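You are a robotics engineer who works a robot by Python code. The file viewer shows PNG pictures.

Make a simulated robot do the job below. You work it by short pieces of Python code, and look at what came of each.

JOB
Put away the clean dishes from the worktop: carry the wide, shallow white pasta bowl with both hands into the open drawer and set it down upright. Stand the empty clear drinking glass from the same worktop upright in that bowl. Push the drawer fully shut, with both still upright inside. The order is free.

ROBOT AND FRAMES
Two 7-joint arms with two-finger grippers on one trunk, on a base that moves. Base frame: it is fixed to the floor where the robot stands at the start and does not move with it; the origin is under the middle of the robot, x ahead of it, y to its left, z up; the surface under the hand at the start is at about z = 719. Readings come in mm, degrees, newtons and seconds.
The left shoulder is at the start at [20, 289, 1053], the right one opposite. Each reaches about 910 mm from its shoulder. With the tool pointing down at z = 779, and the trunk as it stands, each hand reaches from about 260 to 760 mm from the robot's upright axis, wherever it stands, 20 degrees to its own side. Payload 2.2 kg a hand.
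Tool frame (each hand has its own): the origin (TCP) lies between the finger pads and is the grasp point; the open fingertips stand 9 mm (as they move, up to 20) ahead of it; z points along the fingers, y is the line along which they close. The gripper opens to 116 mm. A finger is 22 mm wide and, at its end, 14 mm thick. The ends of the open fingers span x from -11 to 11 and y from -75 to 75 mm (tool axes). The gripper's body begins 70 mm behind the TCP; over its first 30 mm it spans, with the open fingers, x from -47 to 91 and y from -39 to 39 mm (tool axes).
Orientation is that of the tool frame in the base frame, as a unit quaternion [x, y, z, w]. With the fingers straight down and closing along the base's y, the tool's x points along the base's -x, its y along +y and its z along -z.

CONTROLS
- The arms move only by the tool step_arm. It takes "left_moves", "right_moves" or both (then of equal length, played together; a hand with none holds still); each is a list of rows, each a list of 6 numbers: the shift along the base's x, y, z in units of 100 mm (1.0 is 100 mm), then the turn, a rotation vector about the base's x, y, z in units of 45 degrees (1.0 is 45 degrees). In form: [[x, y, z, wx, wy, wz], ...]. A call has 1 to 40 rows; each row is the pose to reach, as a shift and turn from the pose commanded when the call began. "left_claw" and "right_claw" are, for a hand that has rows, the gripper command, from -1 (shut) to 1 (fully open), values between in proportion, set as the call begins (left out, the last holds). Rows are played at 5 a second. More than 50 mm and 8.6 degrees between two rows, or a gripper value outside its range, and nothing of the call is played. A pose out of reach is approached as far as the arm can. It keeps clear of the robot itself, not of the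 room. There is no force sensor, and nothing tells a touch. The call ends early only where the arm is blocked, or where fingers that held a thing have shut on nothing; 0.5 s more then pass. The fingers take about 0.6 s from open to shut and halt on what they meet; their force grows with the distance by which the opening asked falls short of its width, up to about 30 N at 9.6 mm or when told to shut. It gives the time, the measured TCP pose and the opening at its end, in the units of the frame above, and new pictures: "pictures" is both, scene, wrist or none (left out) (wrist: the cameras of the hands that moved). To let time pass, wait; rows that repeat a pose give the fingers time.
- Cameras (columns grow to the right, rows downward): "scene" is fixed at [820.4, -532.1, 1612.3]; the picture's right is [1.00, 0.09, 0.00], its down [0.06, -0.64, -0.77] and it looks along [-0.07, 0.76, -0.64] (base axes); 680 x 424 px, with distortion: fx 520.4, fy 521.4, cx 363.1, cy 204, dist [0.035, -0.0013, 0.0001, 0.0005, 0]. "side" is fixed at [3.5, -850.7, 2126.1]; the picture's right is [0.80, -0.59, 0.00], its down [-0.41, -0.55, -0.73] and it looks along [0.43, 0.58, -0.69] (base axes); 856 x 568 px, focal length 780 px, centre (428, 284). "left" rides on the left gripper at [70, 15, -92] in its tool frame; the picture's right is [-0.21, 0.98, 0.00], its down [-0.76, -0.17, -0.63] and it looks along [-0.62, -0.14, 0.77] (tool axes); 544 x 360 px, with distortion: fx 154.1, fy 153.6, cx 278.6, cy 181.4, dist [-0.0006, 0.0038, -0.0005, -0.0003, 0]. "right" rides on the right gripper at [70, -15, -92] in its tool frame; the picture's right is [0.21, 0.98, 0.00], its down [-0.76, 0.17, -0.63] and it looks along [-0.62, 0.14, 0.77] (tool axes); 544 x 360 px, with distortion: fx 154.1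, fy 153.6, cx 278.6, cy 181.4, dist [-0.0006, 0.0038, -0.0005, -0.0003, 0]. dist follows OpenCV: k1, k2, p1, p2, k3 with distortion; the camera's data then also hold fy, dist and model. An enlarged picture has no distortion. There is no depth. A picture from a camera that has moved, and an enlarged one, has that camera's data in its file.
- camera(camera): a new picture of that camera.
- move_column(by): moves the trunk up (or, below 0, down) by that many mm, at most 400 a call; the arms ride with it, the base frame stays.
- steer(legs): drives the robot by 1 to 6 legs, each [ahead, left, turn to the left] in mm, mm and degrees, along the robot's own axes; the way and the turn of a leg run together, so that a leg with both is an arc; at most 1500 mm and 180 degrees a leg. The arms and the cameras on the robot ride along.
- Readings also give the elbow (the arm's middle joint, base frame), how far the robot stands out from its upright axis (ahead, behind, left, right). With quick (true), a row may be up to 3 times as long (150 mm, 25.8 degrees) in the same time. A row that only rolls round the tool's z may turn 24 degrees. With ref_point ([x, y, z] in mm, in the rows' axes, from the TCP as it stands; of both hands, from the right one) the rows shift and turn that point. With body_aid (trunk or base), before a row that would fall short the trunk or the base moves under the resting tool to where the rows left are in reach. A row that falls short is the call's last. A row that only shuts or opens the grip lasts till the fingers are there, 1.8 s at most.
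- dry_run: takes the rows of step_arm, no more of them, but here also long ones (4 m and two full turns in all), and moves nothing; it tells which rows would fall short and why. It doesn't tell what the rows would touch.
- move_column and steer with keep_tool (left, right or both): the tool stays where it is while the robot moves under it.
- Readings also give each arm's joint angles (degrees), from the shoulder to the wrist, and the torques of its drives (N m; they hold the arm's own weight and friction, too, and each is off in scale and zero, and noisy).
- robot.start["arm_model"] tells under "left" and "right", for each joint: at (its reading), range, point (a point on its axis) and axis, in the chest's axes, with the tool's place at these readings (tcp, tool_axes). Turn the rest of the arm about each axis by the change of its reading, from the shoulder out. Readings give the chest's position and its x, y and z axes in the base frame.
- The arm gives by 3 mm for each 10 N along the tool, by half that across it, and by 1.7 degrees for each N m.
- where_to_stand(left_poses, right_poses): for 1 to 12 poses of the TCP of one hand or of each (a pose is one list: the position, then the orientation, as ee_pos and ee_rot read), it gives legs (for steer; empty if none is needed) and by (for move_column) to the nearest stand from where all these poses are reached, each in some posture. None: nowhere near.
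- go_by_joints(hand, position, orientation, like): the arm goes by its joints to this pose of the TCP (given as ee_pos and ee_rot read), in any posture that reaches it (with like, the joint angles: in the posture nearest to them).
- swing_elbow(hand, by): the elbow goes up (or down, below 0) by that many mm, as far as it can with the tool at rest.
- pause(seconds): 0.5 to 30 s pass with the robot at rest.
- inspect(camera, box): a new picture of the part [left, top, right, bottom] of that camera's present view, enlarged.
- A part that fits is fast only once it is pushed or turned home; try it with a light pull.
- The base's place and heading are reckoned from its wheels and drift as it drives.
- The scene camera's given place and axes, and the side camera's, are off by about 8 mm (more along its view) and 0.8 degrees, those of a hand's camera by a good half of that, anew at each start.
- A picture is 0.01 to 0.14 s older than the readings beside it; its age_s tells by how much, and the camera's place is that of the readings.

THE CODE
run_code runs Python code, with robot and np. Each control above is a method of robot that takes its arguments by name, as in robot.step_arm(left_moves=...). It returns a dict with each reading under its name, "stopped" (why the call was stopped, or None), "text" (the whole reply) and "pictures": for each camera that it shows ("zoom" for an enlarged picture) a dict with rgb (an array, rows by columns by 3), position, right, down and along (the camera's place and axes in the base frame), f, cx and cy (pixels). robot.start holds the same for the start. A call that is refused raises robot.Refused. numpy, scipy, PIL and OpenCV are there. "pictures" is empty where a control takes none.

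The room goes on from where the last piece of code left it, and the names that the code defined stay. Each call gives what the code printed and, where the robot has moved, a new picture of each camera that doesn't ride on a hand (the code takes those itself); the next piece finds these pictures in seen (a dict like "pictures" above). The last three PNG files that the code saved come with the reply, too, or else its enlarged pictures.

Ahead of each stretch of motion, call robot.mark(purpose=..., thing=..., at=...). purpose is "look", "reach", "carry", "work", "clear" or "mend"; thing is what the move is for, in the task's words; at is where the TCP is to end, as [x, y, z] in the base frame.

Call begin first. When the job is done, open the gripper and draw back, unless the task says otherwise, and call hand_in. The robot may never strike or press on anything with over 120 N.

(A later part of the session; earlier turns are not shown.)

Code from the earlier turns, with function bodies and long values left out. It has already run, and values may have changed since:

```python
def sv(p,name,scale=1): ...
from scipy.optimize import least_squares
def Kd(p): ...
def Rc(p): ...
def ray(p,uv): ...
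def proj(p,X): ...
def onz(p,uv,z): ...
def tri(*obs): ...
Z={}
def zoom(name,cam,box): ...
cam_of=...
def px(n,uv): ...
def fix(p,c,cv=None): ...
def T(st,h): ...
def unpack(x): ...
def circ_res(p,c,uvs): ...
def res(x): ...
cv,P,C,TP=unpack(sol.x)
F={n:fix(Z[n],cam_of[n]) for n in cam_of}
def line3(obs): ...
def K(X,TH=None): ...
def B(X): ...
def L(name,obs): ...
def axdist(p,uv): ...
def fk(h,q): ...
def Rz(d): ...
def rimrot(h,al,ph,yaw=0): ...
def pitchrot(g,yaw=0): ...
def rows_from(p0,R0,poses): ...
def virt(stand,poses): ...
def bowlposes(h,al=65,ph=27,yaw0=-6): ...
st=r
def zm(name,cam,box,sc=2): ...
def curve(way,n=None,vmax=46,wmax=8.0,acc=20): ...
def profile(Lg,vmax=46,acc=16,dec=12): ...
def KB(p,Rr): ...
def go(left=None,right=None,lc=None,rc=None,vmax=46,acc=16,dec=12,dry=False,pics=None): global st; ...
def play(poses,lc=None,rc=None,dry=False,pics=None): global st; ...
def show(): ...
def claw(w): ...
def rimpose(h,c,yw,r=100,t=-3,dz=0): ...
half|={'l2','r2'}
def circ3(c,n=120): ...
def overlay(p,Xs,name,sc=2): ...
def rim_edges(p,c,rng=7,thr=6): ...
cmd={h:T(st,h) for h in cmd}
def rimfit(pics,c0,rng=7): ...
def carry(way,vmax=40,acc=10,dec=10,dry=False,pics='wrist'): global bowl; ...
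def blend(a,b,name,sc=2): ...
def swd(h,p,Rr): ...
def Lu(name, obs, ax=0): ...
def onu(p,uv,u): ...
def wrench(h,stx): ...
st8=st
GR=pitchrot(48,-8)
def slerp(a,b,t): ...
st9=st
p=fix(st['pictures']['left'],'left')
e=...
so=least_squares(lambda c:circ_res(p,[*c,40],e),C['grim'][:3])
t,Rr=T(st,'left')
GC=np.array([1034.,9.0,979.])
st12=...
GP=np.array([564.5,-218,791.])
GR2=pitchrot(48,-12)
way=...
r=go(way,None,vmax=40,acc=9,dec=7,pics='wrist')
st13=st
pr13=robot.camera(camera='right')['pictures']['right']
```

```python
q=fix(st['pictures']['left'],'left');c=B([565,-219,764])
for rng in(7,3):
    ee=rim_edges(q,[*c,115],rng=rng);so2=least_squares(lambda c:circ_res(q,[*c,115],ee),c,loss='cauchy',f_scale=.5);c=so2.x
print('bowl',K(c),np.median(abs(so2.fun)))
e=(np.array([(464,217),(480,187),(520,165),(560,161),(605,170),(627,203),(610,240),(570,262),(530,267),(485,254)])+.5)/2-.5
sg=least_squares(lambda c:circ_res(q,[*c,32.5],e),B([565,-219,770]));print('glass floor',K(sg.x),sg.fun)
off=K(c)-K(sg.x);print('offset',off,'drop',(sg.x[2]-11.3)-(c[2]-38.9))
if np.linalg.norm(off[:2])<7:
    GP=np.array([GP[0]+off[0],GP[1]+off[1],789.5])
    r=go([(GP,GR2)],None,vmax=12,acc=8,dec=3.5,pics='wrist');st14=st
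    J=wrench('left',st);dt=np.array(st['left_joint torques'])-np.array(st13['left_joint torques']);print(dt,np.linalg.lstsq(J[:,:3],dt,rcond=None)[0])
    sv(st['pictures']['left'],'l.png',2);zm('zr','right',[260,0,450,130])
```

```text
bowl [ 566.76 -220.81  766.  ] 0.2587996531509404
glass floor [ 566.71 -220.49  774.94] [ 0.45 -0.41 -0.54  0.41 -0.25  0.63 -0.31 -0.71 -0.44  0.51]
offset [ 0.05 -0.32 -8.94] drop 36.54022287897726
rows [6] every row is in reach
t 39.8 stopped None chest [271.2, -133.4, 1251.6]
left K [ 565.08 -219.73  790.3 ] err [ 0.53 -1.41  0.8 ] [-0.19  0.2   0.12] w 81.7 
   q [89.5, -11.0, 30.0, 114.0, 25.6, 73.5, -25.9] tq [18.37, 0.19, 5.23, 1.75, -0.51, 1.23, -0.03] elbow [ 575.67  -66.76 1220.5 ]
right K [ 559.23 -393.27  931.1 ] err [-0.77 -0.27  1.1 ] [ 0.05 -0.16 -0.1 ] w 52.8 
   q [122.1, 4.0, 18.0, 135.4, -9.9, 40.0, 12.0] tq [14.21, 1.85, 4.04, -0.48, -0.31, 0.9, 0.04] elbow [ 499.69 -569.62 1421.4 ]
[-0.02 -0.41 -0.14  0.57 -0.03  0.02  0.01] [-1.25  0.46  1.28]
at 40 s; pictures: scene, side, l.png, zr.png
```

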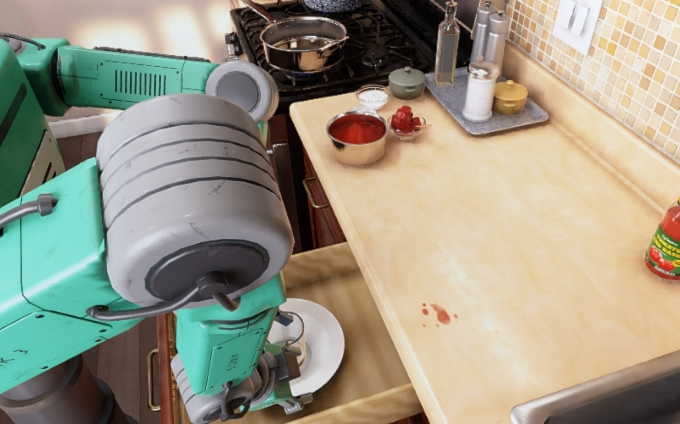

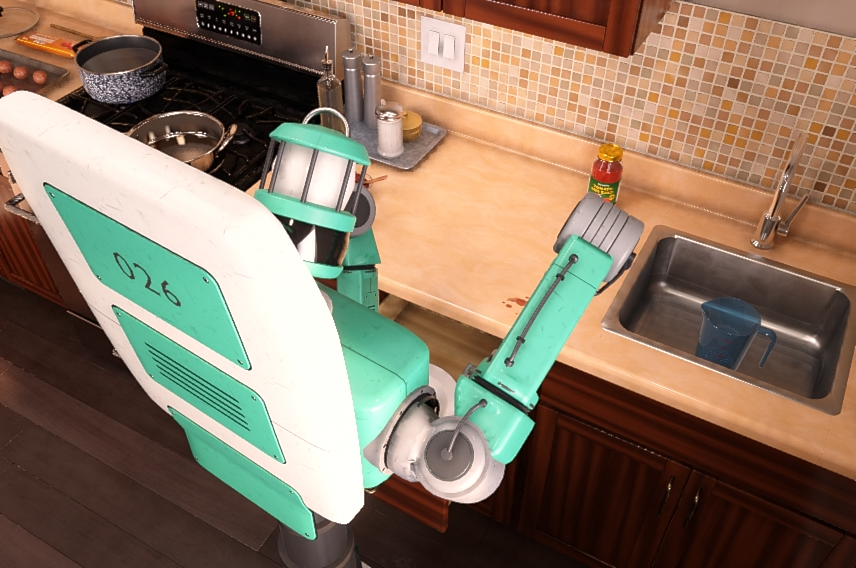

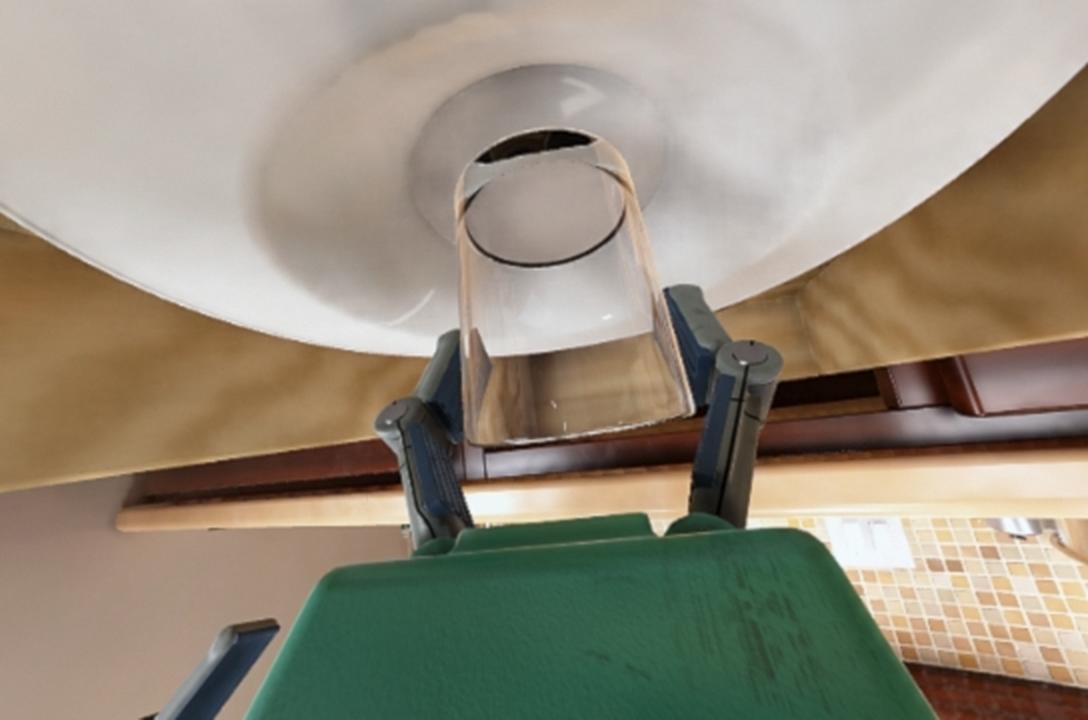

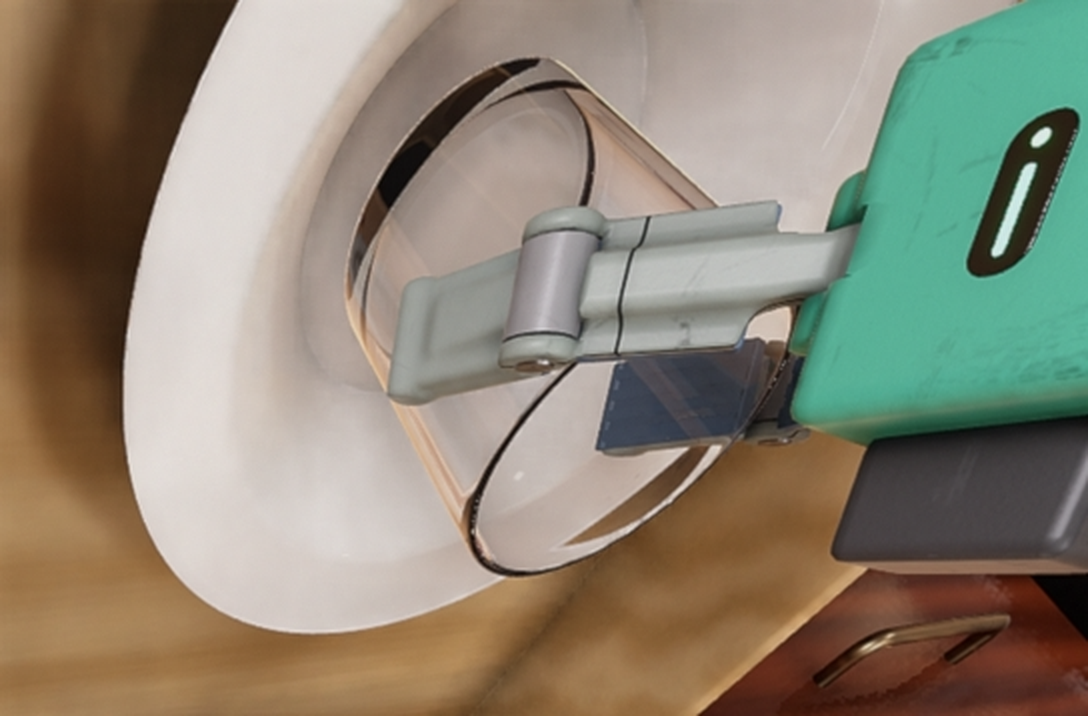

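```python
q=fix(st['pictures']['left'],'left')
e=(np.array([(408,175),(420,132),(450,98),(500,72),(550,64),(600,71),(645,96),(667,140),(660,185),(425,220)])+.5)/2-.5
sf=least_squares(lambda c:circ_res(q,[*c,49.3],e),B([565,-219,725]));t,Rr=T(st,'left');print('bowl floor',K(sf.x),sf.fun,'below tcp',t[2]-sf.x[2])
print('glass base below tcp ~',st13['left_ee_pos'][2]-(sg.x[2]-11.3))
GP[2]=786.3
r=go([(GP,GR2)],None,vmax=3,acc=4,dec=3,pics='wrist');st15=st
J=wrench('left',st);dt=np.array(st['left_joint torques'])-np.array(st14['left_joint torques']);print(dt,np.linalg.lstsq(J[:,:3],dt,rcond=None)[0])
blend(st14['pictures']['left'],st['pictures']['left'],'bl.png')
```

```text
bowl floor [ 566.89 -219.75  726.64] [-0.19  0.01  0.02  0.06  0.19  0.12 -0.5   0.1   0.24  0.06] below tcp 63.658478006059454
glass base below tcp ~ 63.05713799656098
rows [2] every row is in reach
t 40.4 stopped None chest [270.9, -133.6, 1251.7]
left K [ 566.33 -219.65  788.4 ] err [ 1.78 -1.33  2.1 ] [0.11 0.1  0.24] w 82.1 
   q [89.5, -11.2, 30.0, 113.6, 26.0, 73.4, -26.2] tq [16.4, -1.09, 4.77, 1.46, -0.14, 0.11, 0.06] elbow [ 577.31  -67.51 1223.5 ]
right K [ 558.97 -393.36  931.2 ] err [-1.03 -0.36  1.2 ] [ 0.05 -0.16 -0.1 ] w 52.8 
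   q [122.1, 4.0, 18.0, 135.3, -10.0, 40.0, 12.0] tq [14.18, 1.59, 3.89, -0.73, -0.29, 0.83, 0.02] elbow [ 499.69 -569.62 1421.4 ]
[-1.97 -1.28 -0.46 -0.29  0.37 -1.12  0.09] [ 0.57 -2.35 -7.  ]
at 40 s; pictures: scene, side, bl.png
```

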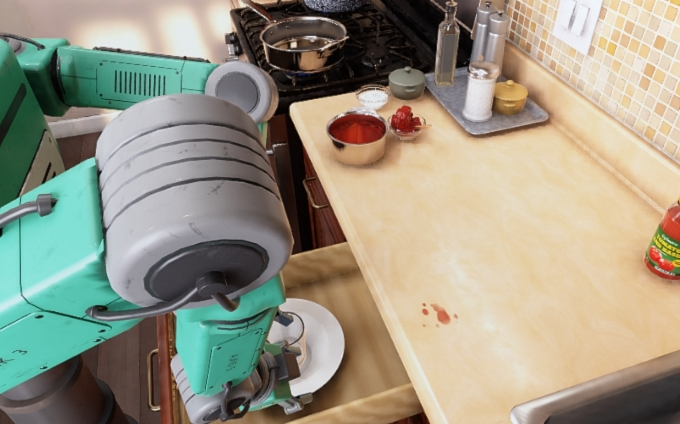

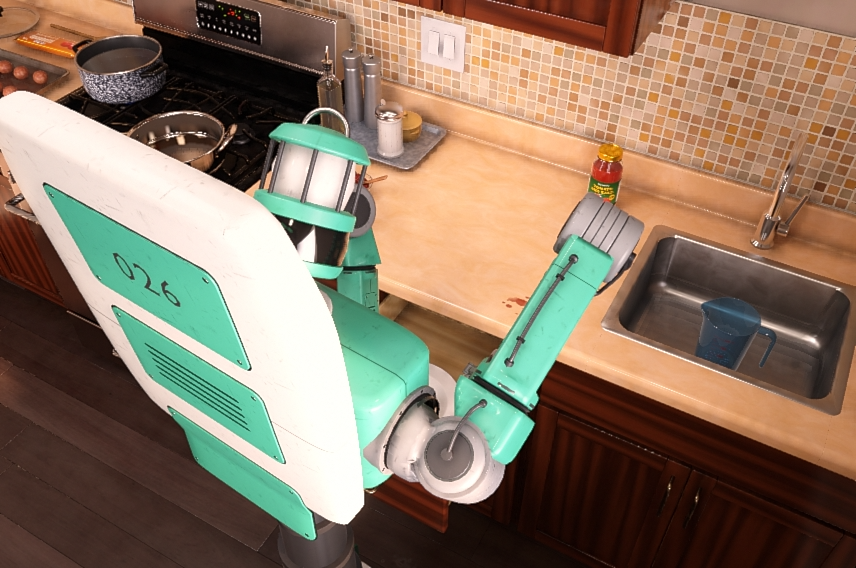

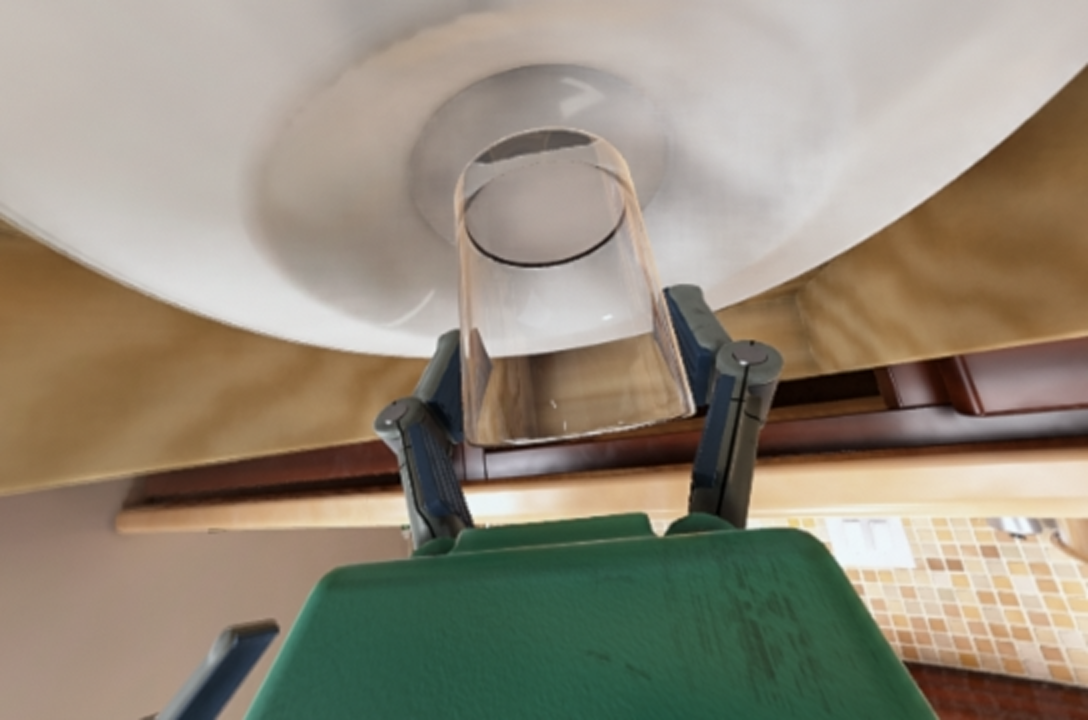

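```python
W=np.array([550,-212,897.])
robot.mark(purpose='clear',thing='clear drinking glass',at=[float(a) for a in B(W)])
r=play({'left':[KB(GP+[0,0,1.5],GR2)]},claw(108),pics='wrist');st16=st
if st['left_gripper_width']>100:
    r=go([(GP+[-10,2,45],GR2),(W,GR2)],None,vmax=36,acc=14,dec=14,pics='wrist');st17=st
sv(st['pictures']['left'],'l.png',2);zm('zr','right',[260,0,450,130])
for sh in ([-200,0,0],[-200,-60,0],[-170,0,0],[-170,-60,0]):
  for g,yw in((32,-12),(32,0),(35,-20)):
    PR=pitchrot(g,yw);sh=np.array(sh)
    ps=[KB(np.array([u,-217,z])-sh,PR) for u,z in[(320,870),(315,825),(400,825),(500,825),(600,825),(700,825),(750,825)]]
    print(sh,g,yw,robot.dry_run(left_moves=rows_from(*cmd['left'],ps))['text'])
```

```text
rows [1] every row is in reach
t 41.2 stopped None chest [270.9, -133.6, 1251.6]
left K [ 565.73 -219.04  789.2 ] err [ 1.18 -0.72  1.4 ] [-0.27  0.27 -0.29] w 106.7 
   q [89.5, -11.0, 29.8, 113.8, 25.2, 73.0, -26.1] tq [17.37, -0.72, 5.07, 1.35, -0.37, 0.91, -0.03] elbow [ 577.33  -65.54 1221.6 ]
right K [ 559.1  -393.31  931.1 ] err [-0.9  -0.31  1.1 ] [ 0.05 -0.16 -0.1 ] w 52.8 
   q [122.1, 4.0, 18.0, 135.3, -10.0, 40.0, 12.0] tq [14.99, 1.72, 3.96, -0.36, -0.23, 1.03, 0.04] elbow [ 500.91 -572.71 1419.9 ]
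rows [6] every row is in reach
t 42.8 stopped None chest [270.0, -133.2, 1249.2]
left K [ 550.78 -213.26  898.4 ] err [ 0.78 -1.26  1.4 ] [-0.33  0.29 -0.44] w 106.7 
   q [104.6, -7.4, 39.1, 130.1, 33.9, 76.0, -27.6] tq [16.88, 1.45, 4.97, 1.16, -0.4, 0.91, -0.01] elbow [ 576.86  -49.59 1318.4 ]
right K [ 559.23 -393.27  931.1 ] err [-0.77 -0.27  1.1 ] [ 0.05 -0.16 -0.1 ] w 52.8 
   q [122.5, 4.1, 18.1, 135.5, -9.9, 39.8, 12.1] tq [14.61, 0.87, 4.14, -0.82, -0.23, 0.93, 0.03] elbow [ 497.61 -568.88 1419.7 ]
[-200    0    0] 32 -12 every row is in reach
[-200    0    0] 32 0 every row is in reach
[-200    0    0] 35 -20 every row is in reach
[-200  -60    0] 32 -12 every row is in reach
[-200  -60    0] 32 0 every row is in reach
[-200  -60    0] 35 -20 every row is in reach
[-170    0    0] 32 -12 every row is in reach
[-170    0    0] 32 0 every row is in reach
[-170    0    0] 35 -20 every row is in reach
[-170  -60    0] 32 -12 every row is in reach
[-170  -60    0] 32 0 every row is in reach
[-170  -60    0] 35 -20 every row is in reach
at 43 s; pictures: scene, side, l.png, zr.png
```

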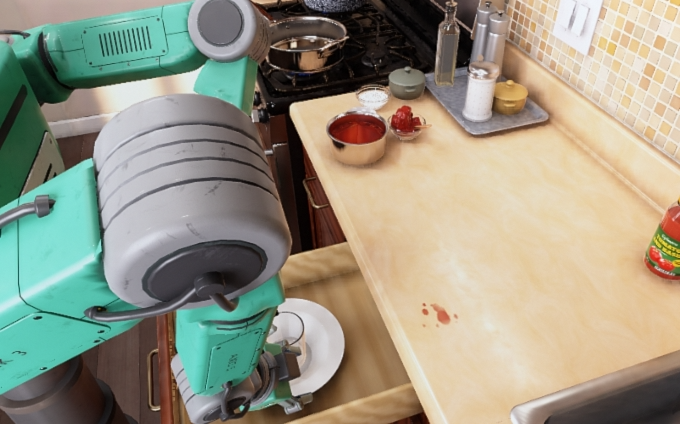

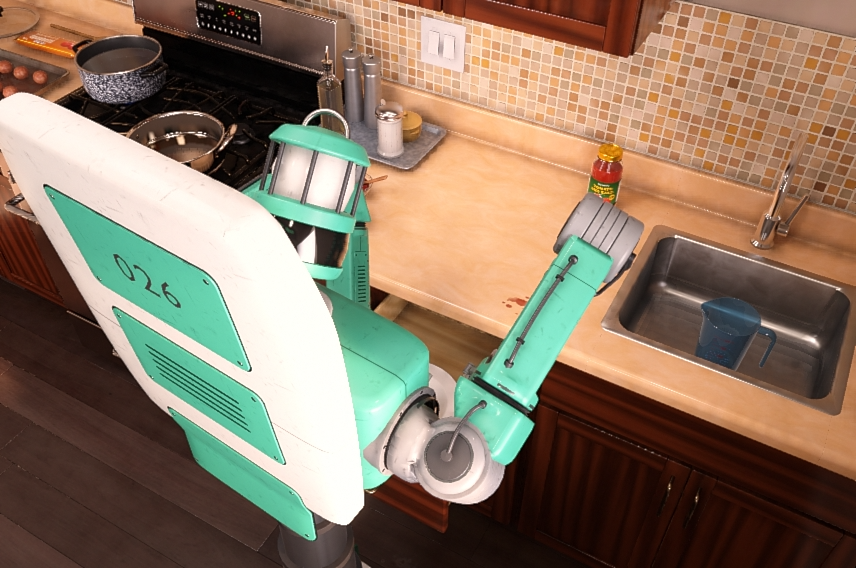

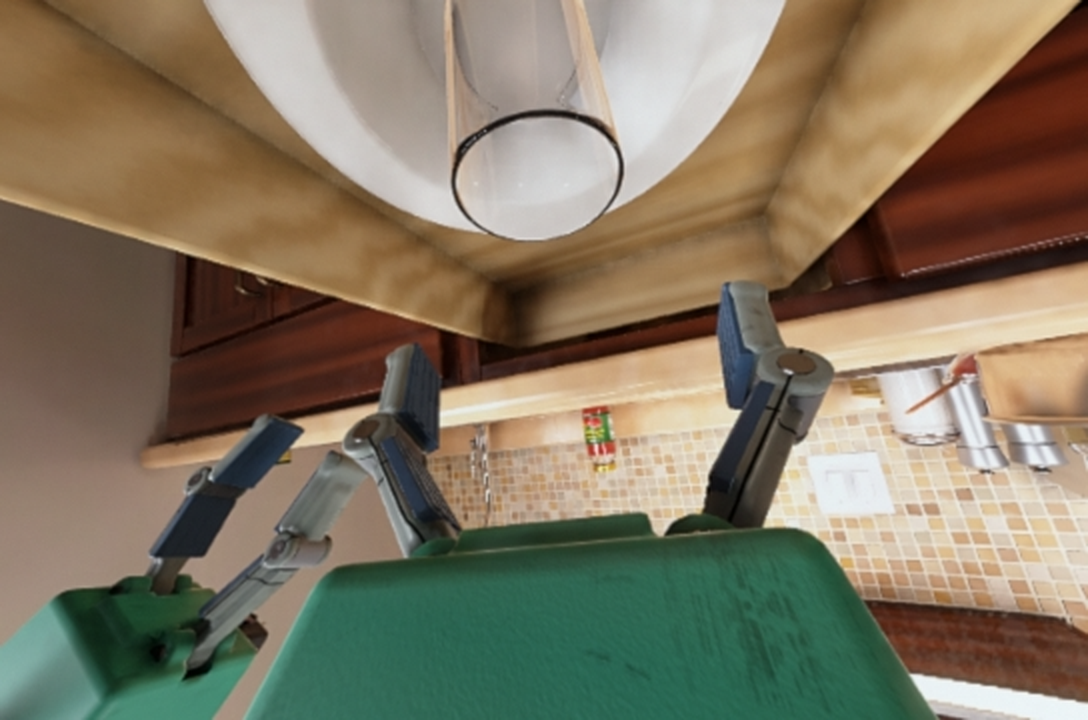

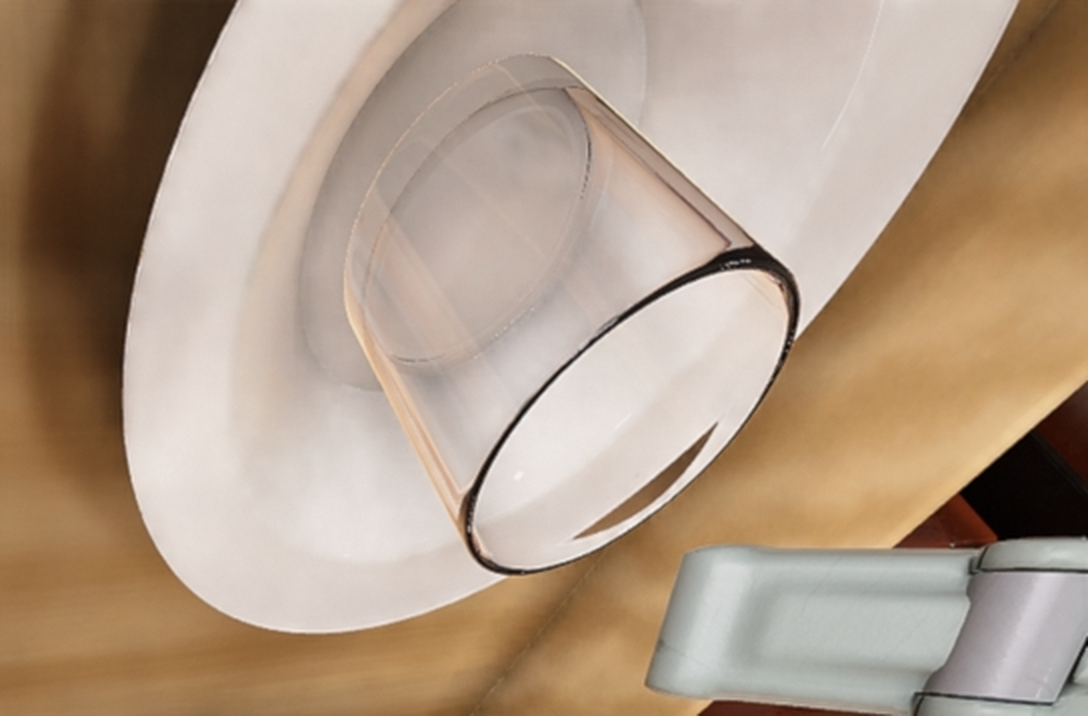

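```python
for n,p,c in(('l9',st9['pictures']['left'],'left'),('r9',st9['pictures']['right'],'right'),('l14',st14['pictures']['left'],'left'),('l17',st17['pictures']['left'],'left')):
    Z[n]=p;cam_of[n]=c;half.add(n);F[n]=fix(p,c)
Lu('left neighbour top',{'l6':[(735,522),(1087,655)],'l9':[(760,340),(1087,375)],'l14':[(985,415),(1087,405)],'l17':[(900,275),(1087,235)],'rd':[(850,600),(1000,580)]},ax=1)
Lu('left neighbour bottom',{'l9':[(775,172),(1087,163)],'rd':[(750,513),(1087,459)],'l6':[(880,374),(1087,417)]},ax=1)
Lu('right neighbour bottom',{'r9':[(0,299),(410,260)],'r6':[(0,431),(245,378)],'dd':[(737,233),(855,283)],'rd':[(95,621),(328,588)]},ax=1)
x,y,hd=st['robot x, y, heading']
d=Rz(-hd).apply(B([-200,-35,0]))
PR=pitchrot(31,-8)
robot.mark(purpose='reach',thing='drawer',at=[float(a) for a in B([315,-218,828])])
r=robot.steer(legs=[[float(d[0]),float(d[1]),0]]);st=r;print(r['stopped'],r['robot x, y, heading'])
cmd={h:T(st,h) for h in cmd};show()
if r['stopped'] is None:
    r=go([(np.array([318,-228,872.]),slerp(GR2,PR,.6)),(np.array([312,-218,828.]),PR)],None,-1,None,vmax=30,acc=12,dec=10,pics='wrist');st18=st
    sv(st['pictures']['left'],'l.png',2);sv(robot.camera(camera='right')['pictures']['right'],'r.png',2)
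```

```text
left neighbour top [748.97 852.86] [ 1.  -4.   3.3  2.9  0.3 -0.5 -0.4  0.8 -2.7 -1.1]
left neighbour bottom [754.87 695.17] [ 2.2  5.1 -4.3 -2.   0.3 -1.4]
right neighbour bottom [753.7  695.78] [-1.4  2.8 -0.6 -0.2  1.6  1.3 -5.4  1.8]
None [103.6, -250.2, 19.0]
t 45.0 stopped None chest [105.7, -248.2, 1249.0]
left K [ 352.53 -248.22  898.  ] err [0. 0. 0.] [0. 0. 0.] w 106.7 
   q [104.6, -7.5, 39.1, 130.1, 33.9, 76.0, -27.6] tq [17.21, 1.61, 5.15, 1.08, -0.28, 0.77, -0.07] elbow [ 381.61  -81.85 1315.7 ]
right K [ 361.66 -428.2   930.5 ] err [0. 0. 0.] [0. 0. 0.] w 52.8 
   q [122.5, 4.1, 18.1, 135.5, -9.9, 39.8, 12.1] tq [14.24, 1.93, 3.95, -0.74, -0.3, 0.83, 0.05] elbow [ 302.63 -605.12 1422.2 ]
rows [7] every row is in reach
t 46.8 stopped None chest [104.9, -248.2, 1250.0]
left K [ 311.11 -217.17  829.2 ] err [-0.89  0.83  1.2 ] [-0.05 -0.08 -0.07] w 0.0 
   q [81.3, -14.5, 27.5, 123.0, 21.2, 106.9, -16.4] tq [15.22, -1.43, 4.38, 3.45, -0.27, 1.05, -0.02] elbow [ 364.37 -121.25 1168.5 ]
right K [ 361.38 -427.85  930.7 ] err [-0.28  0.35  0.2 ] [0. 0. 0.] w 52.8 
   q [122.4, 3.9, 18.0, 135.4, -10.0, 39.8, 12.3] tq [14.06, 1.51, 3.78, -0.74, -0.24, 0.98, 0.01] elbow [ 299.2  -604.43 1422.2 ]
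at 47 s; pictures: scene, side, l.png, r.png
```

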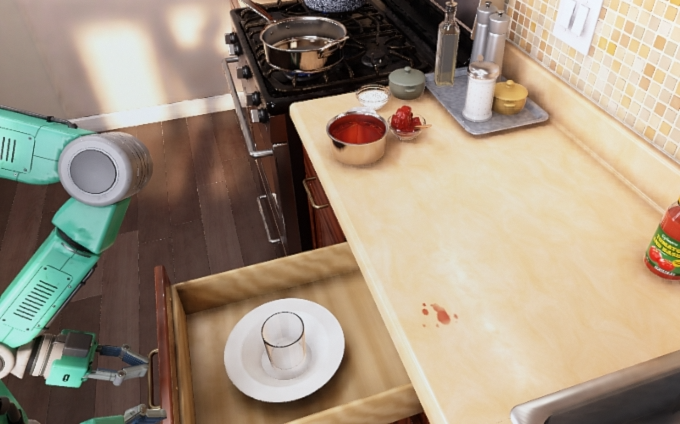

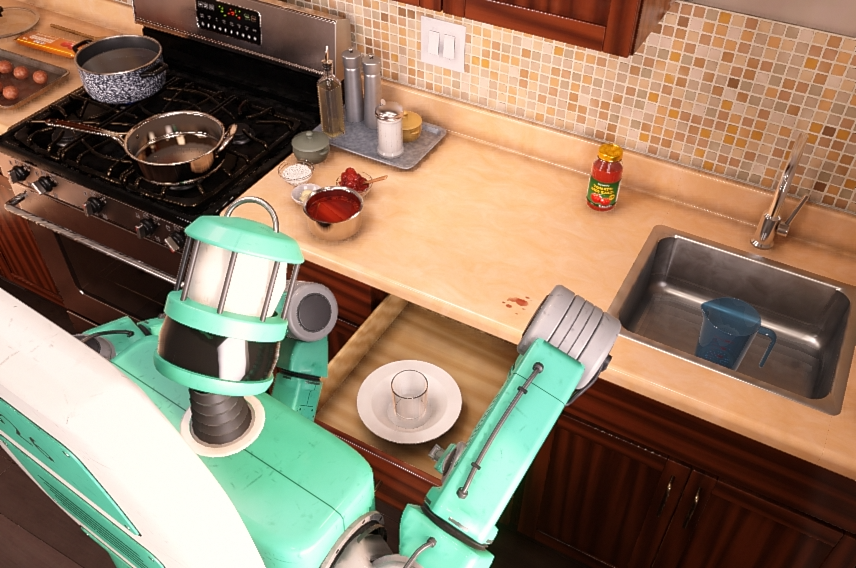

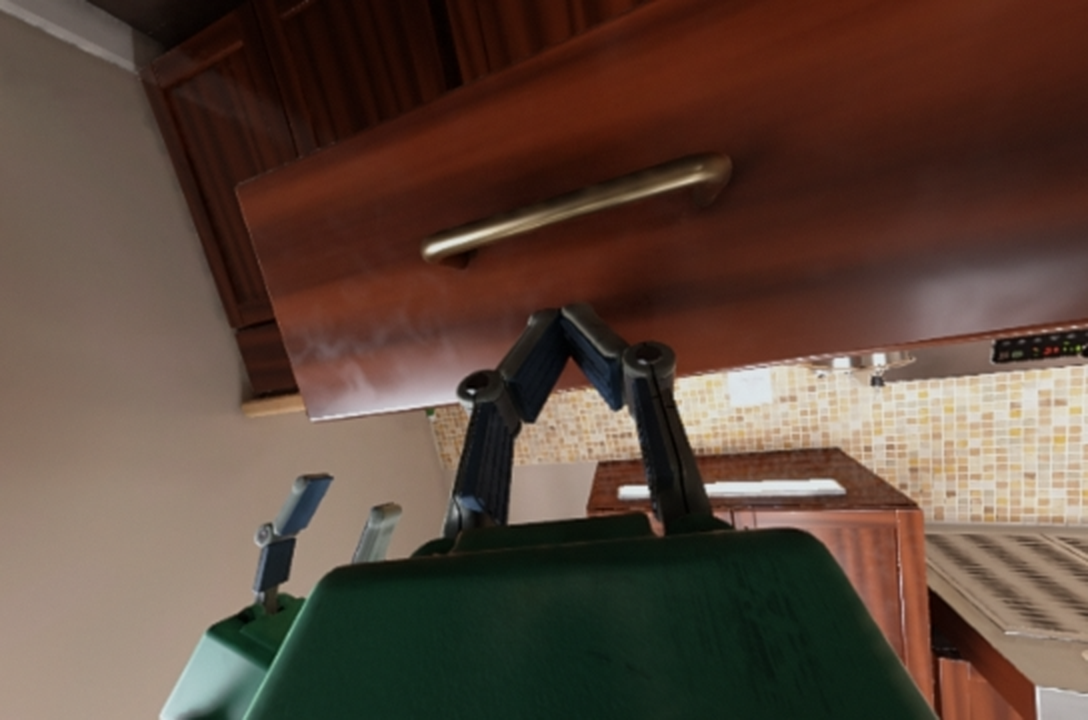

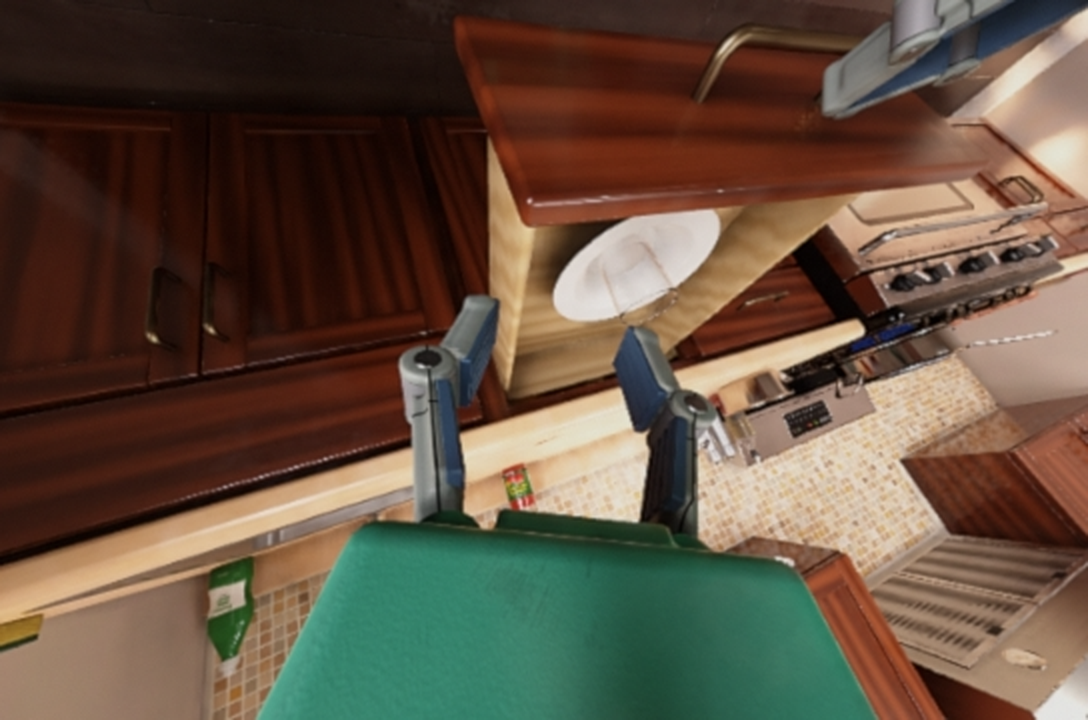

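```python
robot.mark(purpose='work',thing='drawer',at=[float(a) for a in B([732,-218,828])])
steps=[6,9,9,10,14,18,22,24,24,24,24,23,20,16,11,6,2]
us=312+np.cumsum(steps);print(us[-1])
r=play({'left':[KB(np.array([u,-218,828.]),PR) for u in us]},pics='wrist');st19=st
zm('zr','right',[240,120,400,230]);zm('zs','scene',[250,230,450,424])
```

```text
574
rows [17] every row is in reach
t 50.6 stopped None chest [105.3, -250.0, 1250.0]
left K [ 569.3  -220.13  827.1 ] err [-4.7  -2.13 -0.9 ] [-0.02  0.18 -0.22] w 0.0 
   q [93.9, -4.5, 23.4, 95.1, 16.0, 63.7, -25.6] tq [26.34, 4.02, 2.21, -5.79, -0.27, 2.4, -0.07] elbow [ 392.    -60.21 1245.8 ]
right K [ 360.9  -428.41  931.  ] err [-0.75 -0.2   0.5 ] [0. 0. 0.] w 52.8 
   q [122.4, 3.9, 18.0, 135.4, -10.0, 39.9, 12.3] tq [15.02, 1.48, 3.96, -0.48, -0.24, 0.91, 0.01] elbow [ 299.2  -604.43 1422.2 ]
at 51 s; pictures: scene, side, zr.png, zs.png
```

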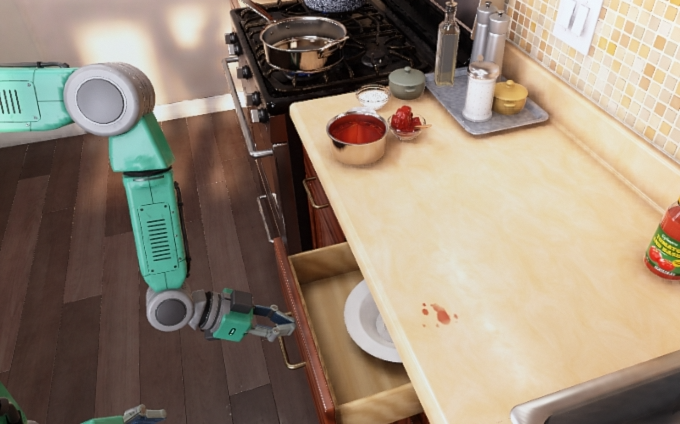

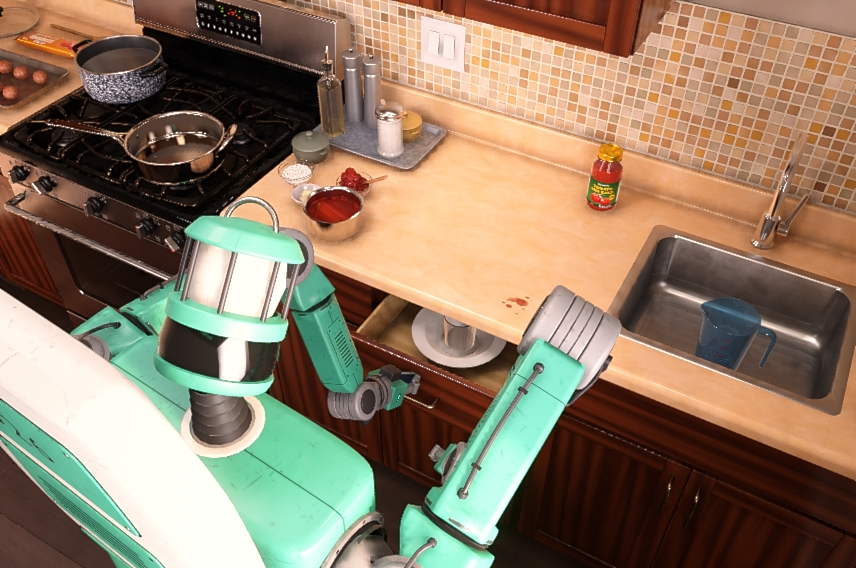

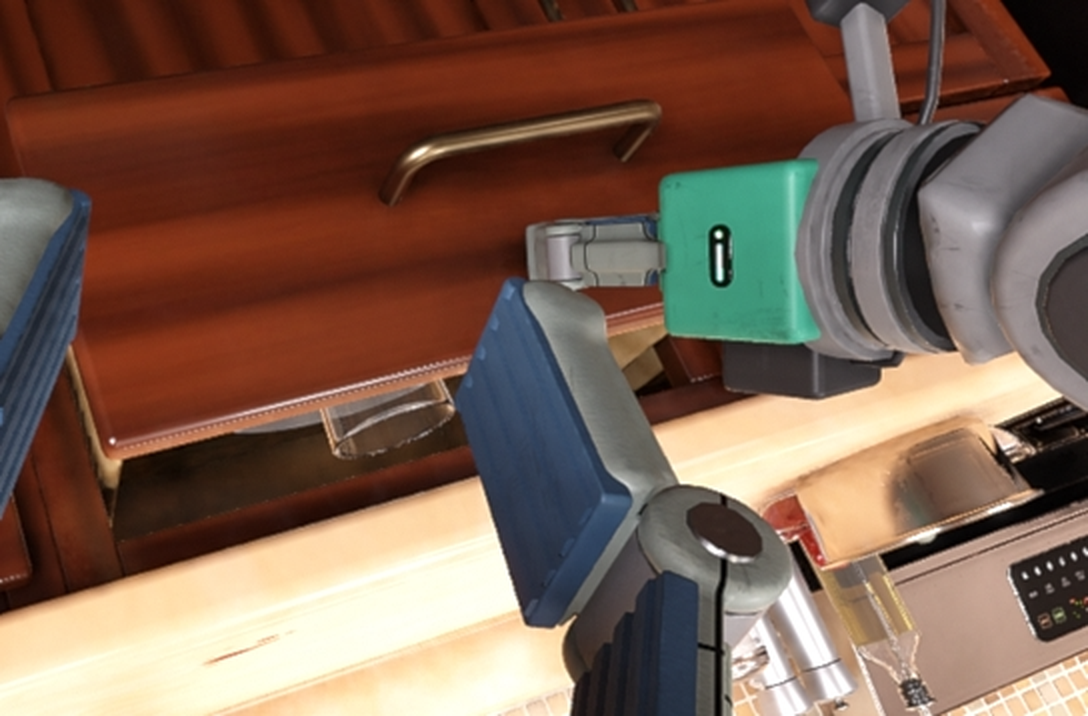

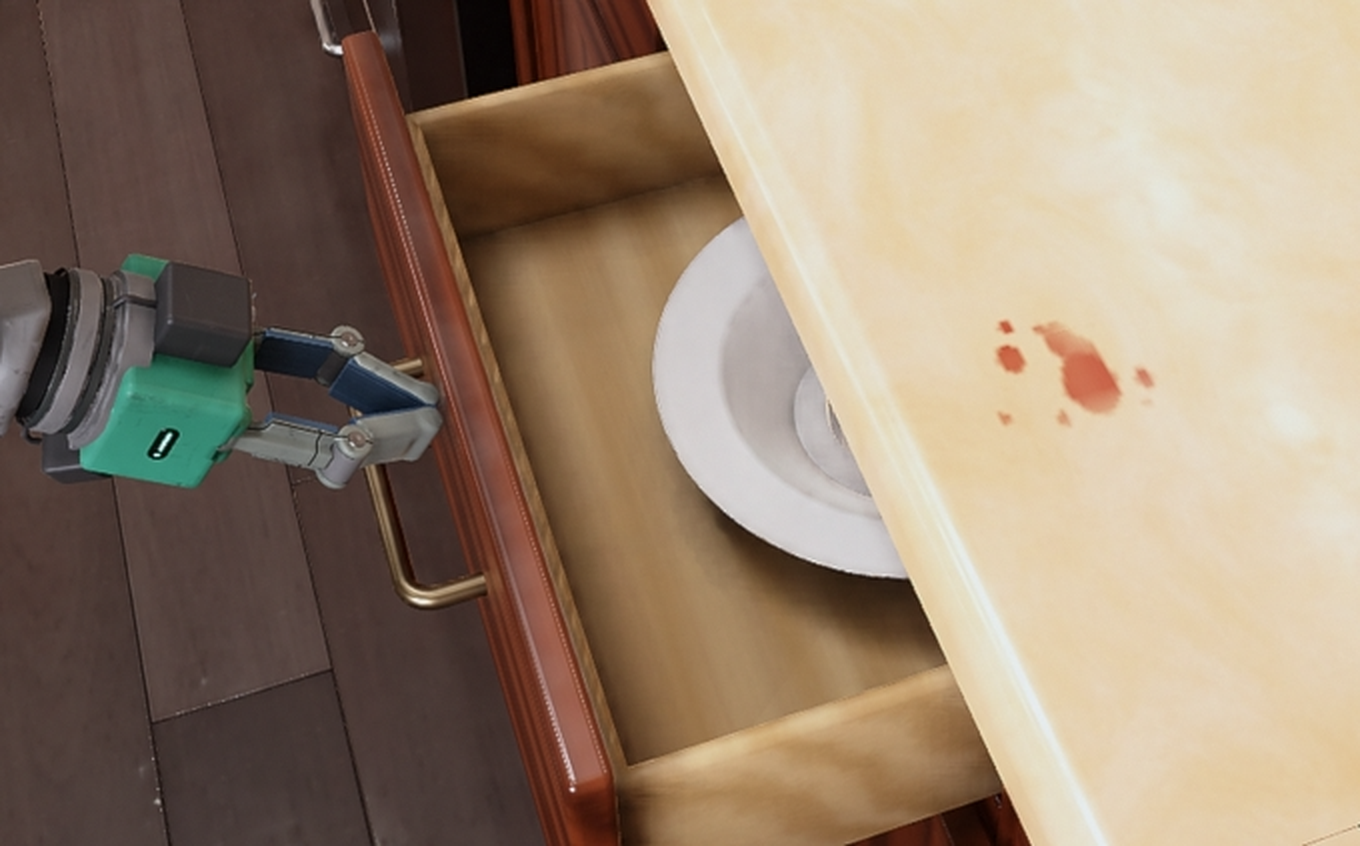

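```python
q=fix(Z['zs'],'scene')
a=K(onz(q,px('zs',(343,40)),850.5));b=K(onz(q,px('zs',(569,790)),850.5));print(a,b)
e=px('zs',[(652,365),(675,285),(720,233),(680,458),(740,523),(810,562),(880,578)])
so=least_squares(lambda c:circ_res(q,[*c,761,115],e),B([795,-219,0])[:2]);print('bowl',K([*so.x,761]),so.fun)
qr=fix(Z['zr'],'right')
print('right cam corner',K(onz(qr,px('zr',(111,441)),852)))
print('neighbour top edge from side',[K(onz(F['dd'],uv,694)) for uv in [(737,233),(855,283)]],'own bottom edge at start',[K(onz(F['dd'],uv,694)) for uv in [(135,348),(512,540)]])
print('rd',[K(onz(F['rd'],px('rd',uv),694)) for uv in [(95,621),(328,588),(750,513),(1087,459)]],'own',[K(onz(F['rd'],px('rd',uv),694)) for uv in [(237,208),(757,76)]])
J=wrench('left',st);print(J[:,:3]@(np.array(st['chest axes'])@B([1,0,0])))
```

```text
[596.01 -17.31 850.5 ] [ 594.37 -420.61  850.5 ]
bowl [ 805.17 -221.32  761.  ] [-0.3  -0.33 -0.37  0.81  0.55 -0.56 -0.65]
right cam corner [ 584.67 -418.14  852.  ]
neighbour top edge from side [array([ 757.16, -458.67,  694.  ]), array([ 756.71, -582.68,  694.  ])] own bottom edge at start [array([355.51, -18.78, 694.  ]), array([ 355.35, -420.49,  694.  ])]
rd [array([ 748.33, -767.54,  694.  ]), array([ 757.36, -458.16,  694.  ]), array([750.37,  31.68, 694.  ]), array([753.24, 364.08, 694.  ])] own [array([ 355.28, -417.16,  694.  ]), array([357. , -15.6, 694. ])]
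[ 0.42  0.23 -0.09 -0.44 -0.02  0.11  0.  ]
at 51 s; pictures: none, as the robot has not moved
```

```python
steps=[5,11,17,21,22,21,19,15,12,9,6,4,3,3,2]
us=574+np.cumsum(steps);print(us[-1])
r=play({'left':[KB(np.array([u,-218,828.]),PR) for u in us]},pics='wrist');st20=st
sv(st['pictures']['left'],'l.png',2);zm('zr','right',[200,130,400,240]);zm('zd','side',[340,280,560,430],1);
```

```text
744
rows [15] every row is in reach
t 53.9 stopped None chest [102.6, -249.1, 1249.5]
left K [ 731.18 -219.96  827.1 ] err [-12.82  -1.96  -0.9 ] [-0.1   0.31 -0.02] w 0.0 
   q [86.5, -6.1, 19.6, 57.7, 21.7, 34.1, -34.3] tq [34.45, 4.03, 1.07, -13.97, -0.78, 2.76, -0.17] elbow [ 385.7   -63.15 1199.6 ]
right K [ 359.14 -427.7   931.6 ] err [-2.52  0.5   1.1 ] [ 0.09 -0.16  0.01] w 52.8 
   q [122.3, 3.9, 18.0, 135.3, -10.1, 39.8, 12.3] tq [14.12, 2.15, 3.81, -1.18, -0.32, 0.79, 0.05] elbow [ 299.2  -604.43 1422.2 ]
at 54 s; pictures: scene, side, l.png, zr.png, zd.png
```

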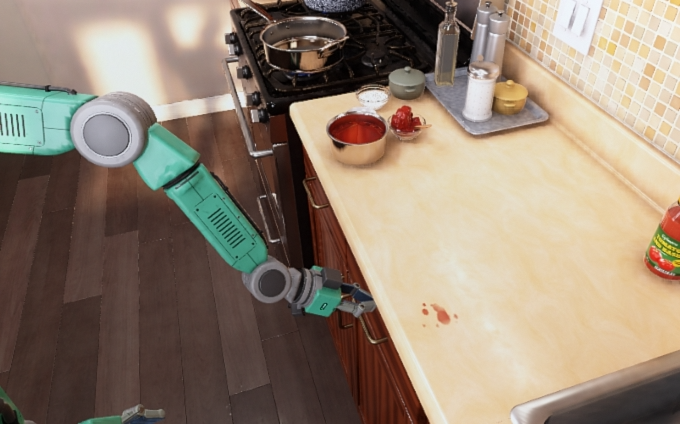

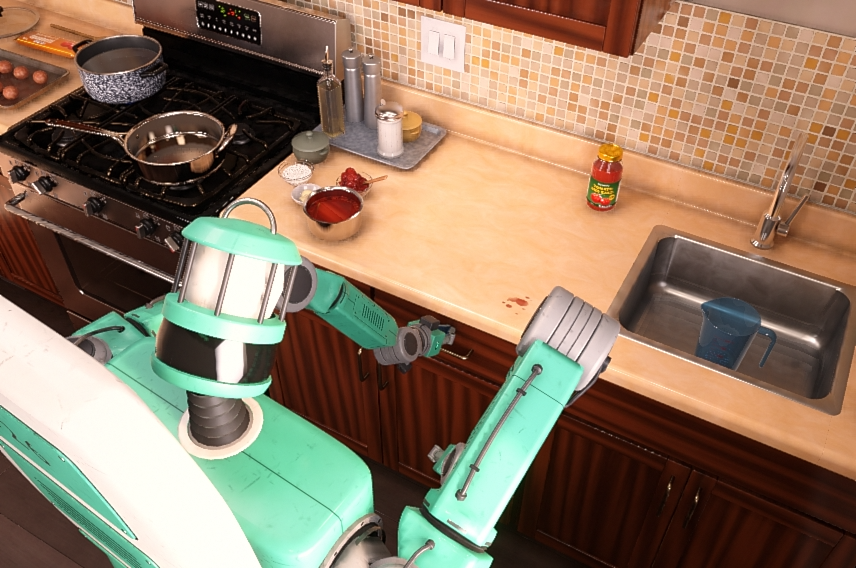

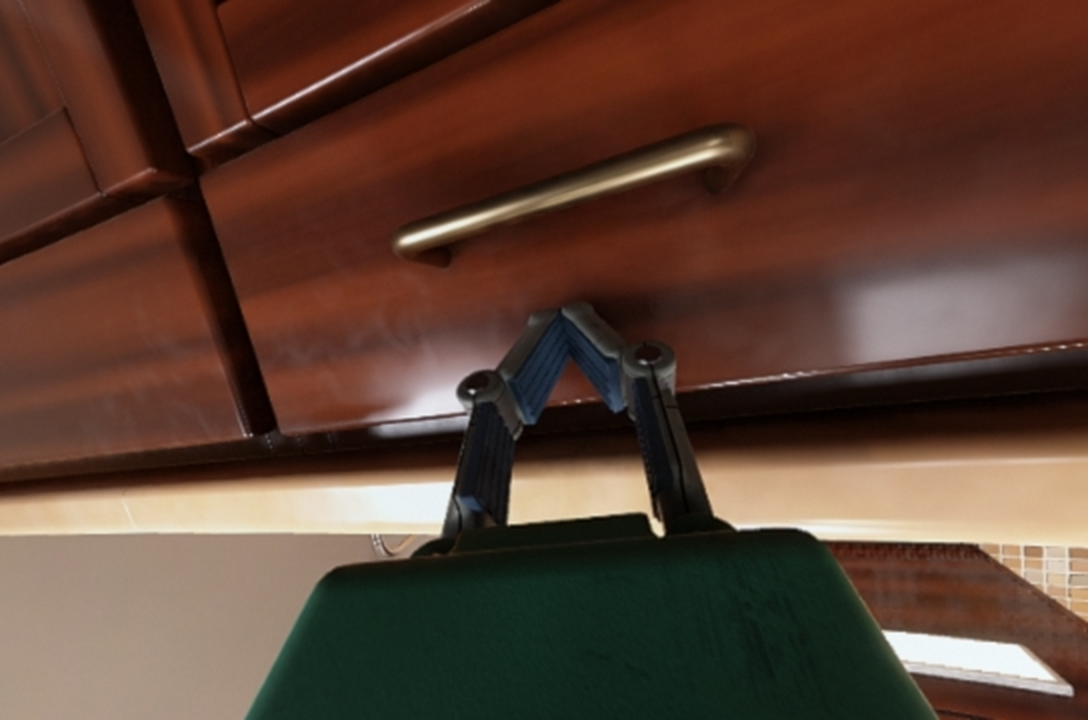

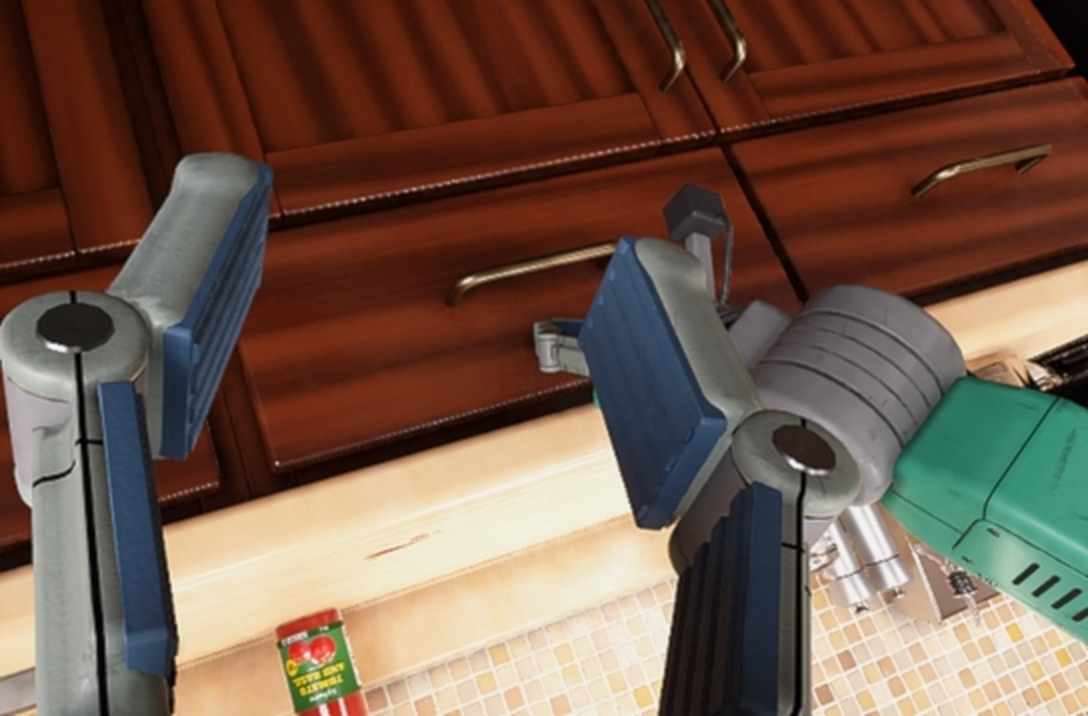

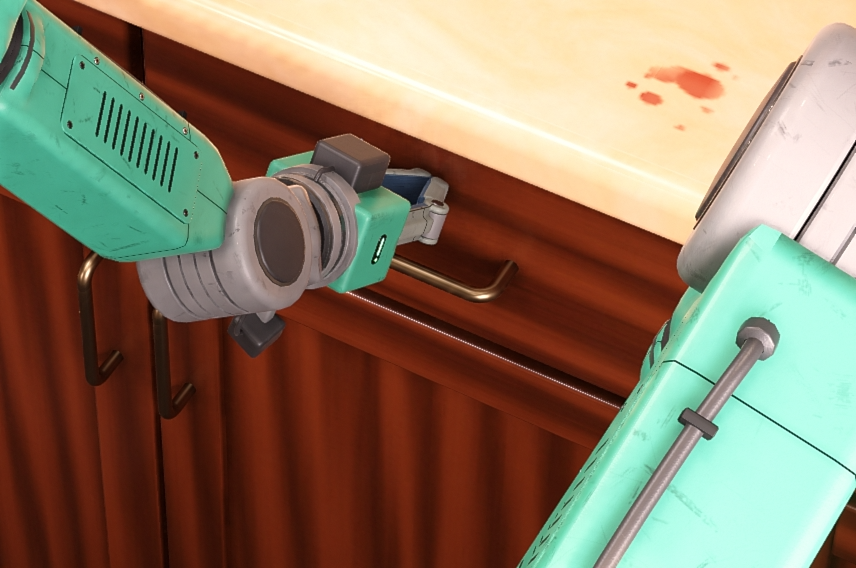

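```python
W=np.array([570,-195,870.])
robot.mark(purpose='clear',thing='drawer',at=[float(a) for a in B(W)])
r=go([(np.array([695,-216,829.]),PR),(W,PR)],None,1,None,vmax=44,acc=45,dec=14,pics='wrist')
sv(st['pictures']['left'],'l.png',2);zm('zs','scene',[285,160,445,424]);zm('zr','right',[215,135,400,220]);
q=fix(st['pictures']['left'],'left')
```

```text
rows [7] every row is in reach
t 55.5 stopped None chest [106.2, -248.1, 1249.1]
left K [ 569.47 -193.68  871.8 ] err [-0.53  1.32  1.8 ] [-0.12  0.15  0.4 ] w 114.3 
   q [101.2, -1.2, 23.4, 103.7, 16.0, 64.6, -24.9] tq [21.84, 0.09, 4.07, -1.88, -0.28, 1.14, -0.07] elbow [ 392.8   -37.91 1292.7 ]
right K [ 361.11 -427.95  930.7 ] err [-0.55  0.25  0.2 ] [0. 0. 0.] w 52.8 
   q [122.6, 3.9, 18.0, 135.6, -10.0, 39.9, 12.3] tq [14.64, 1.07, 4.22, -0.75, -0.21, 0.85, 0.05] elbow [ 302.24 -602.85 1418.5 ]
at 56 s; pictures: scene, side, l.png, zs.png, zr.png
```

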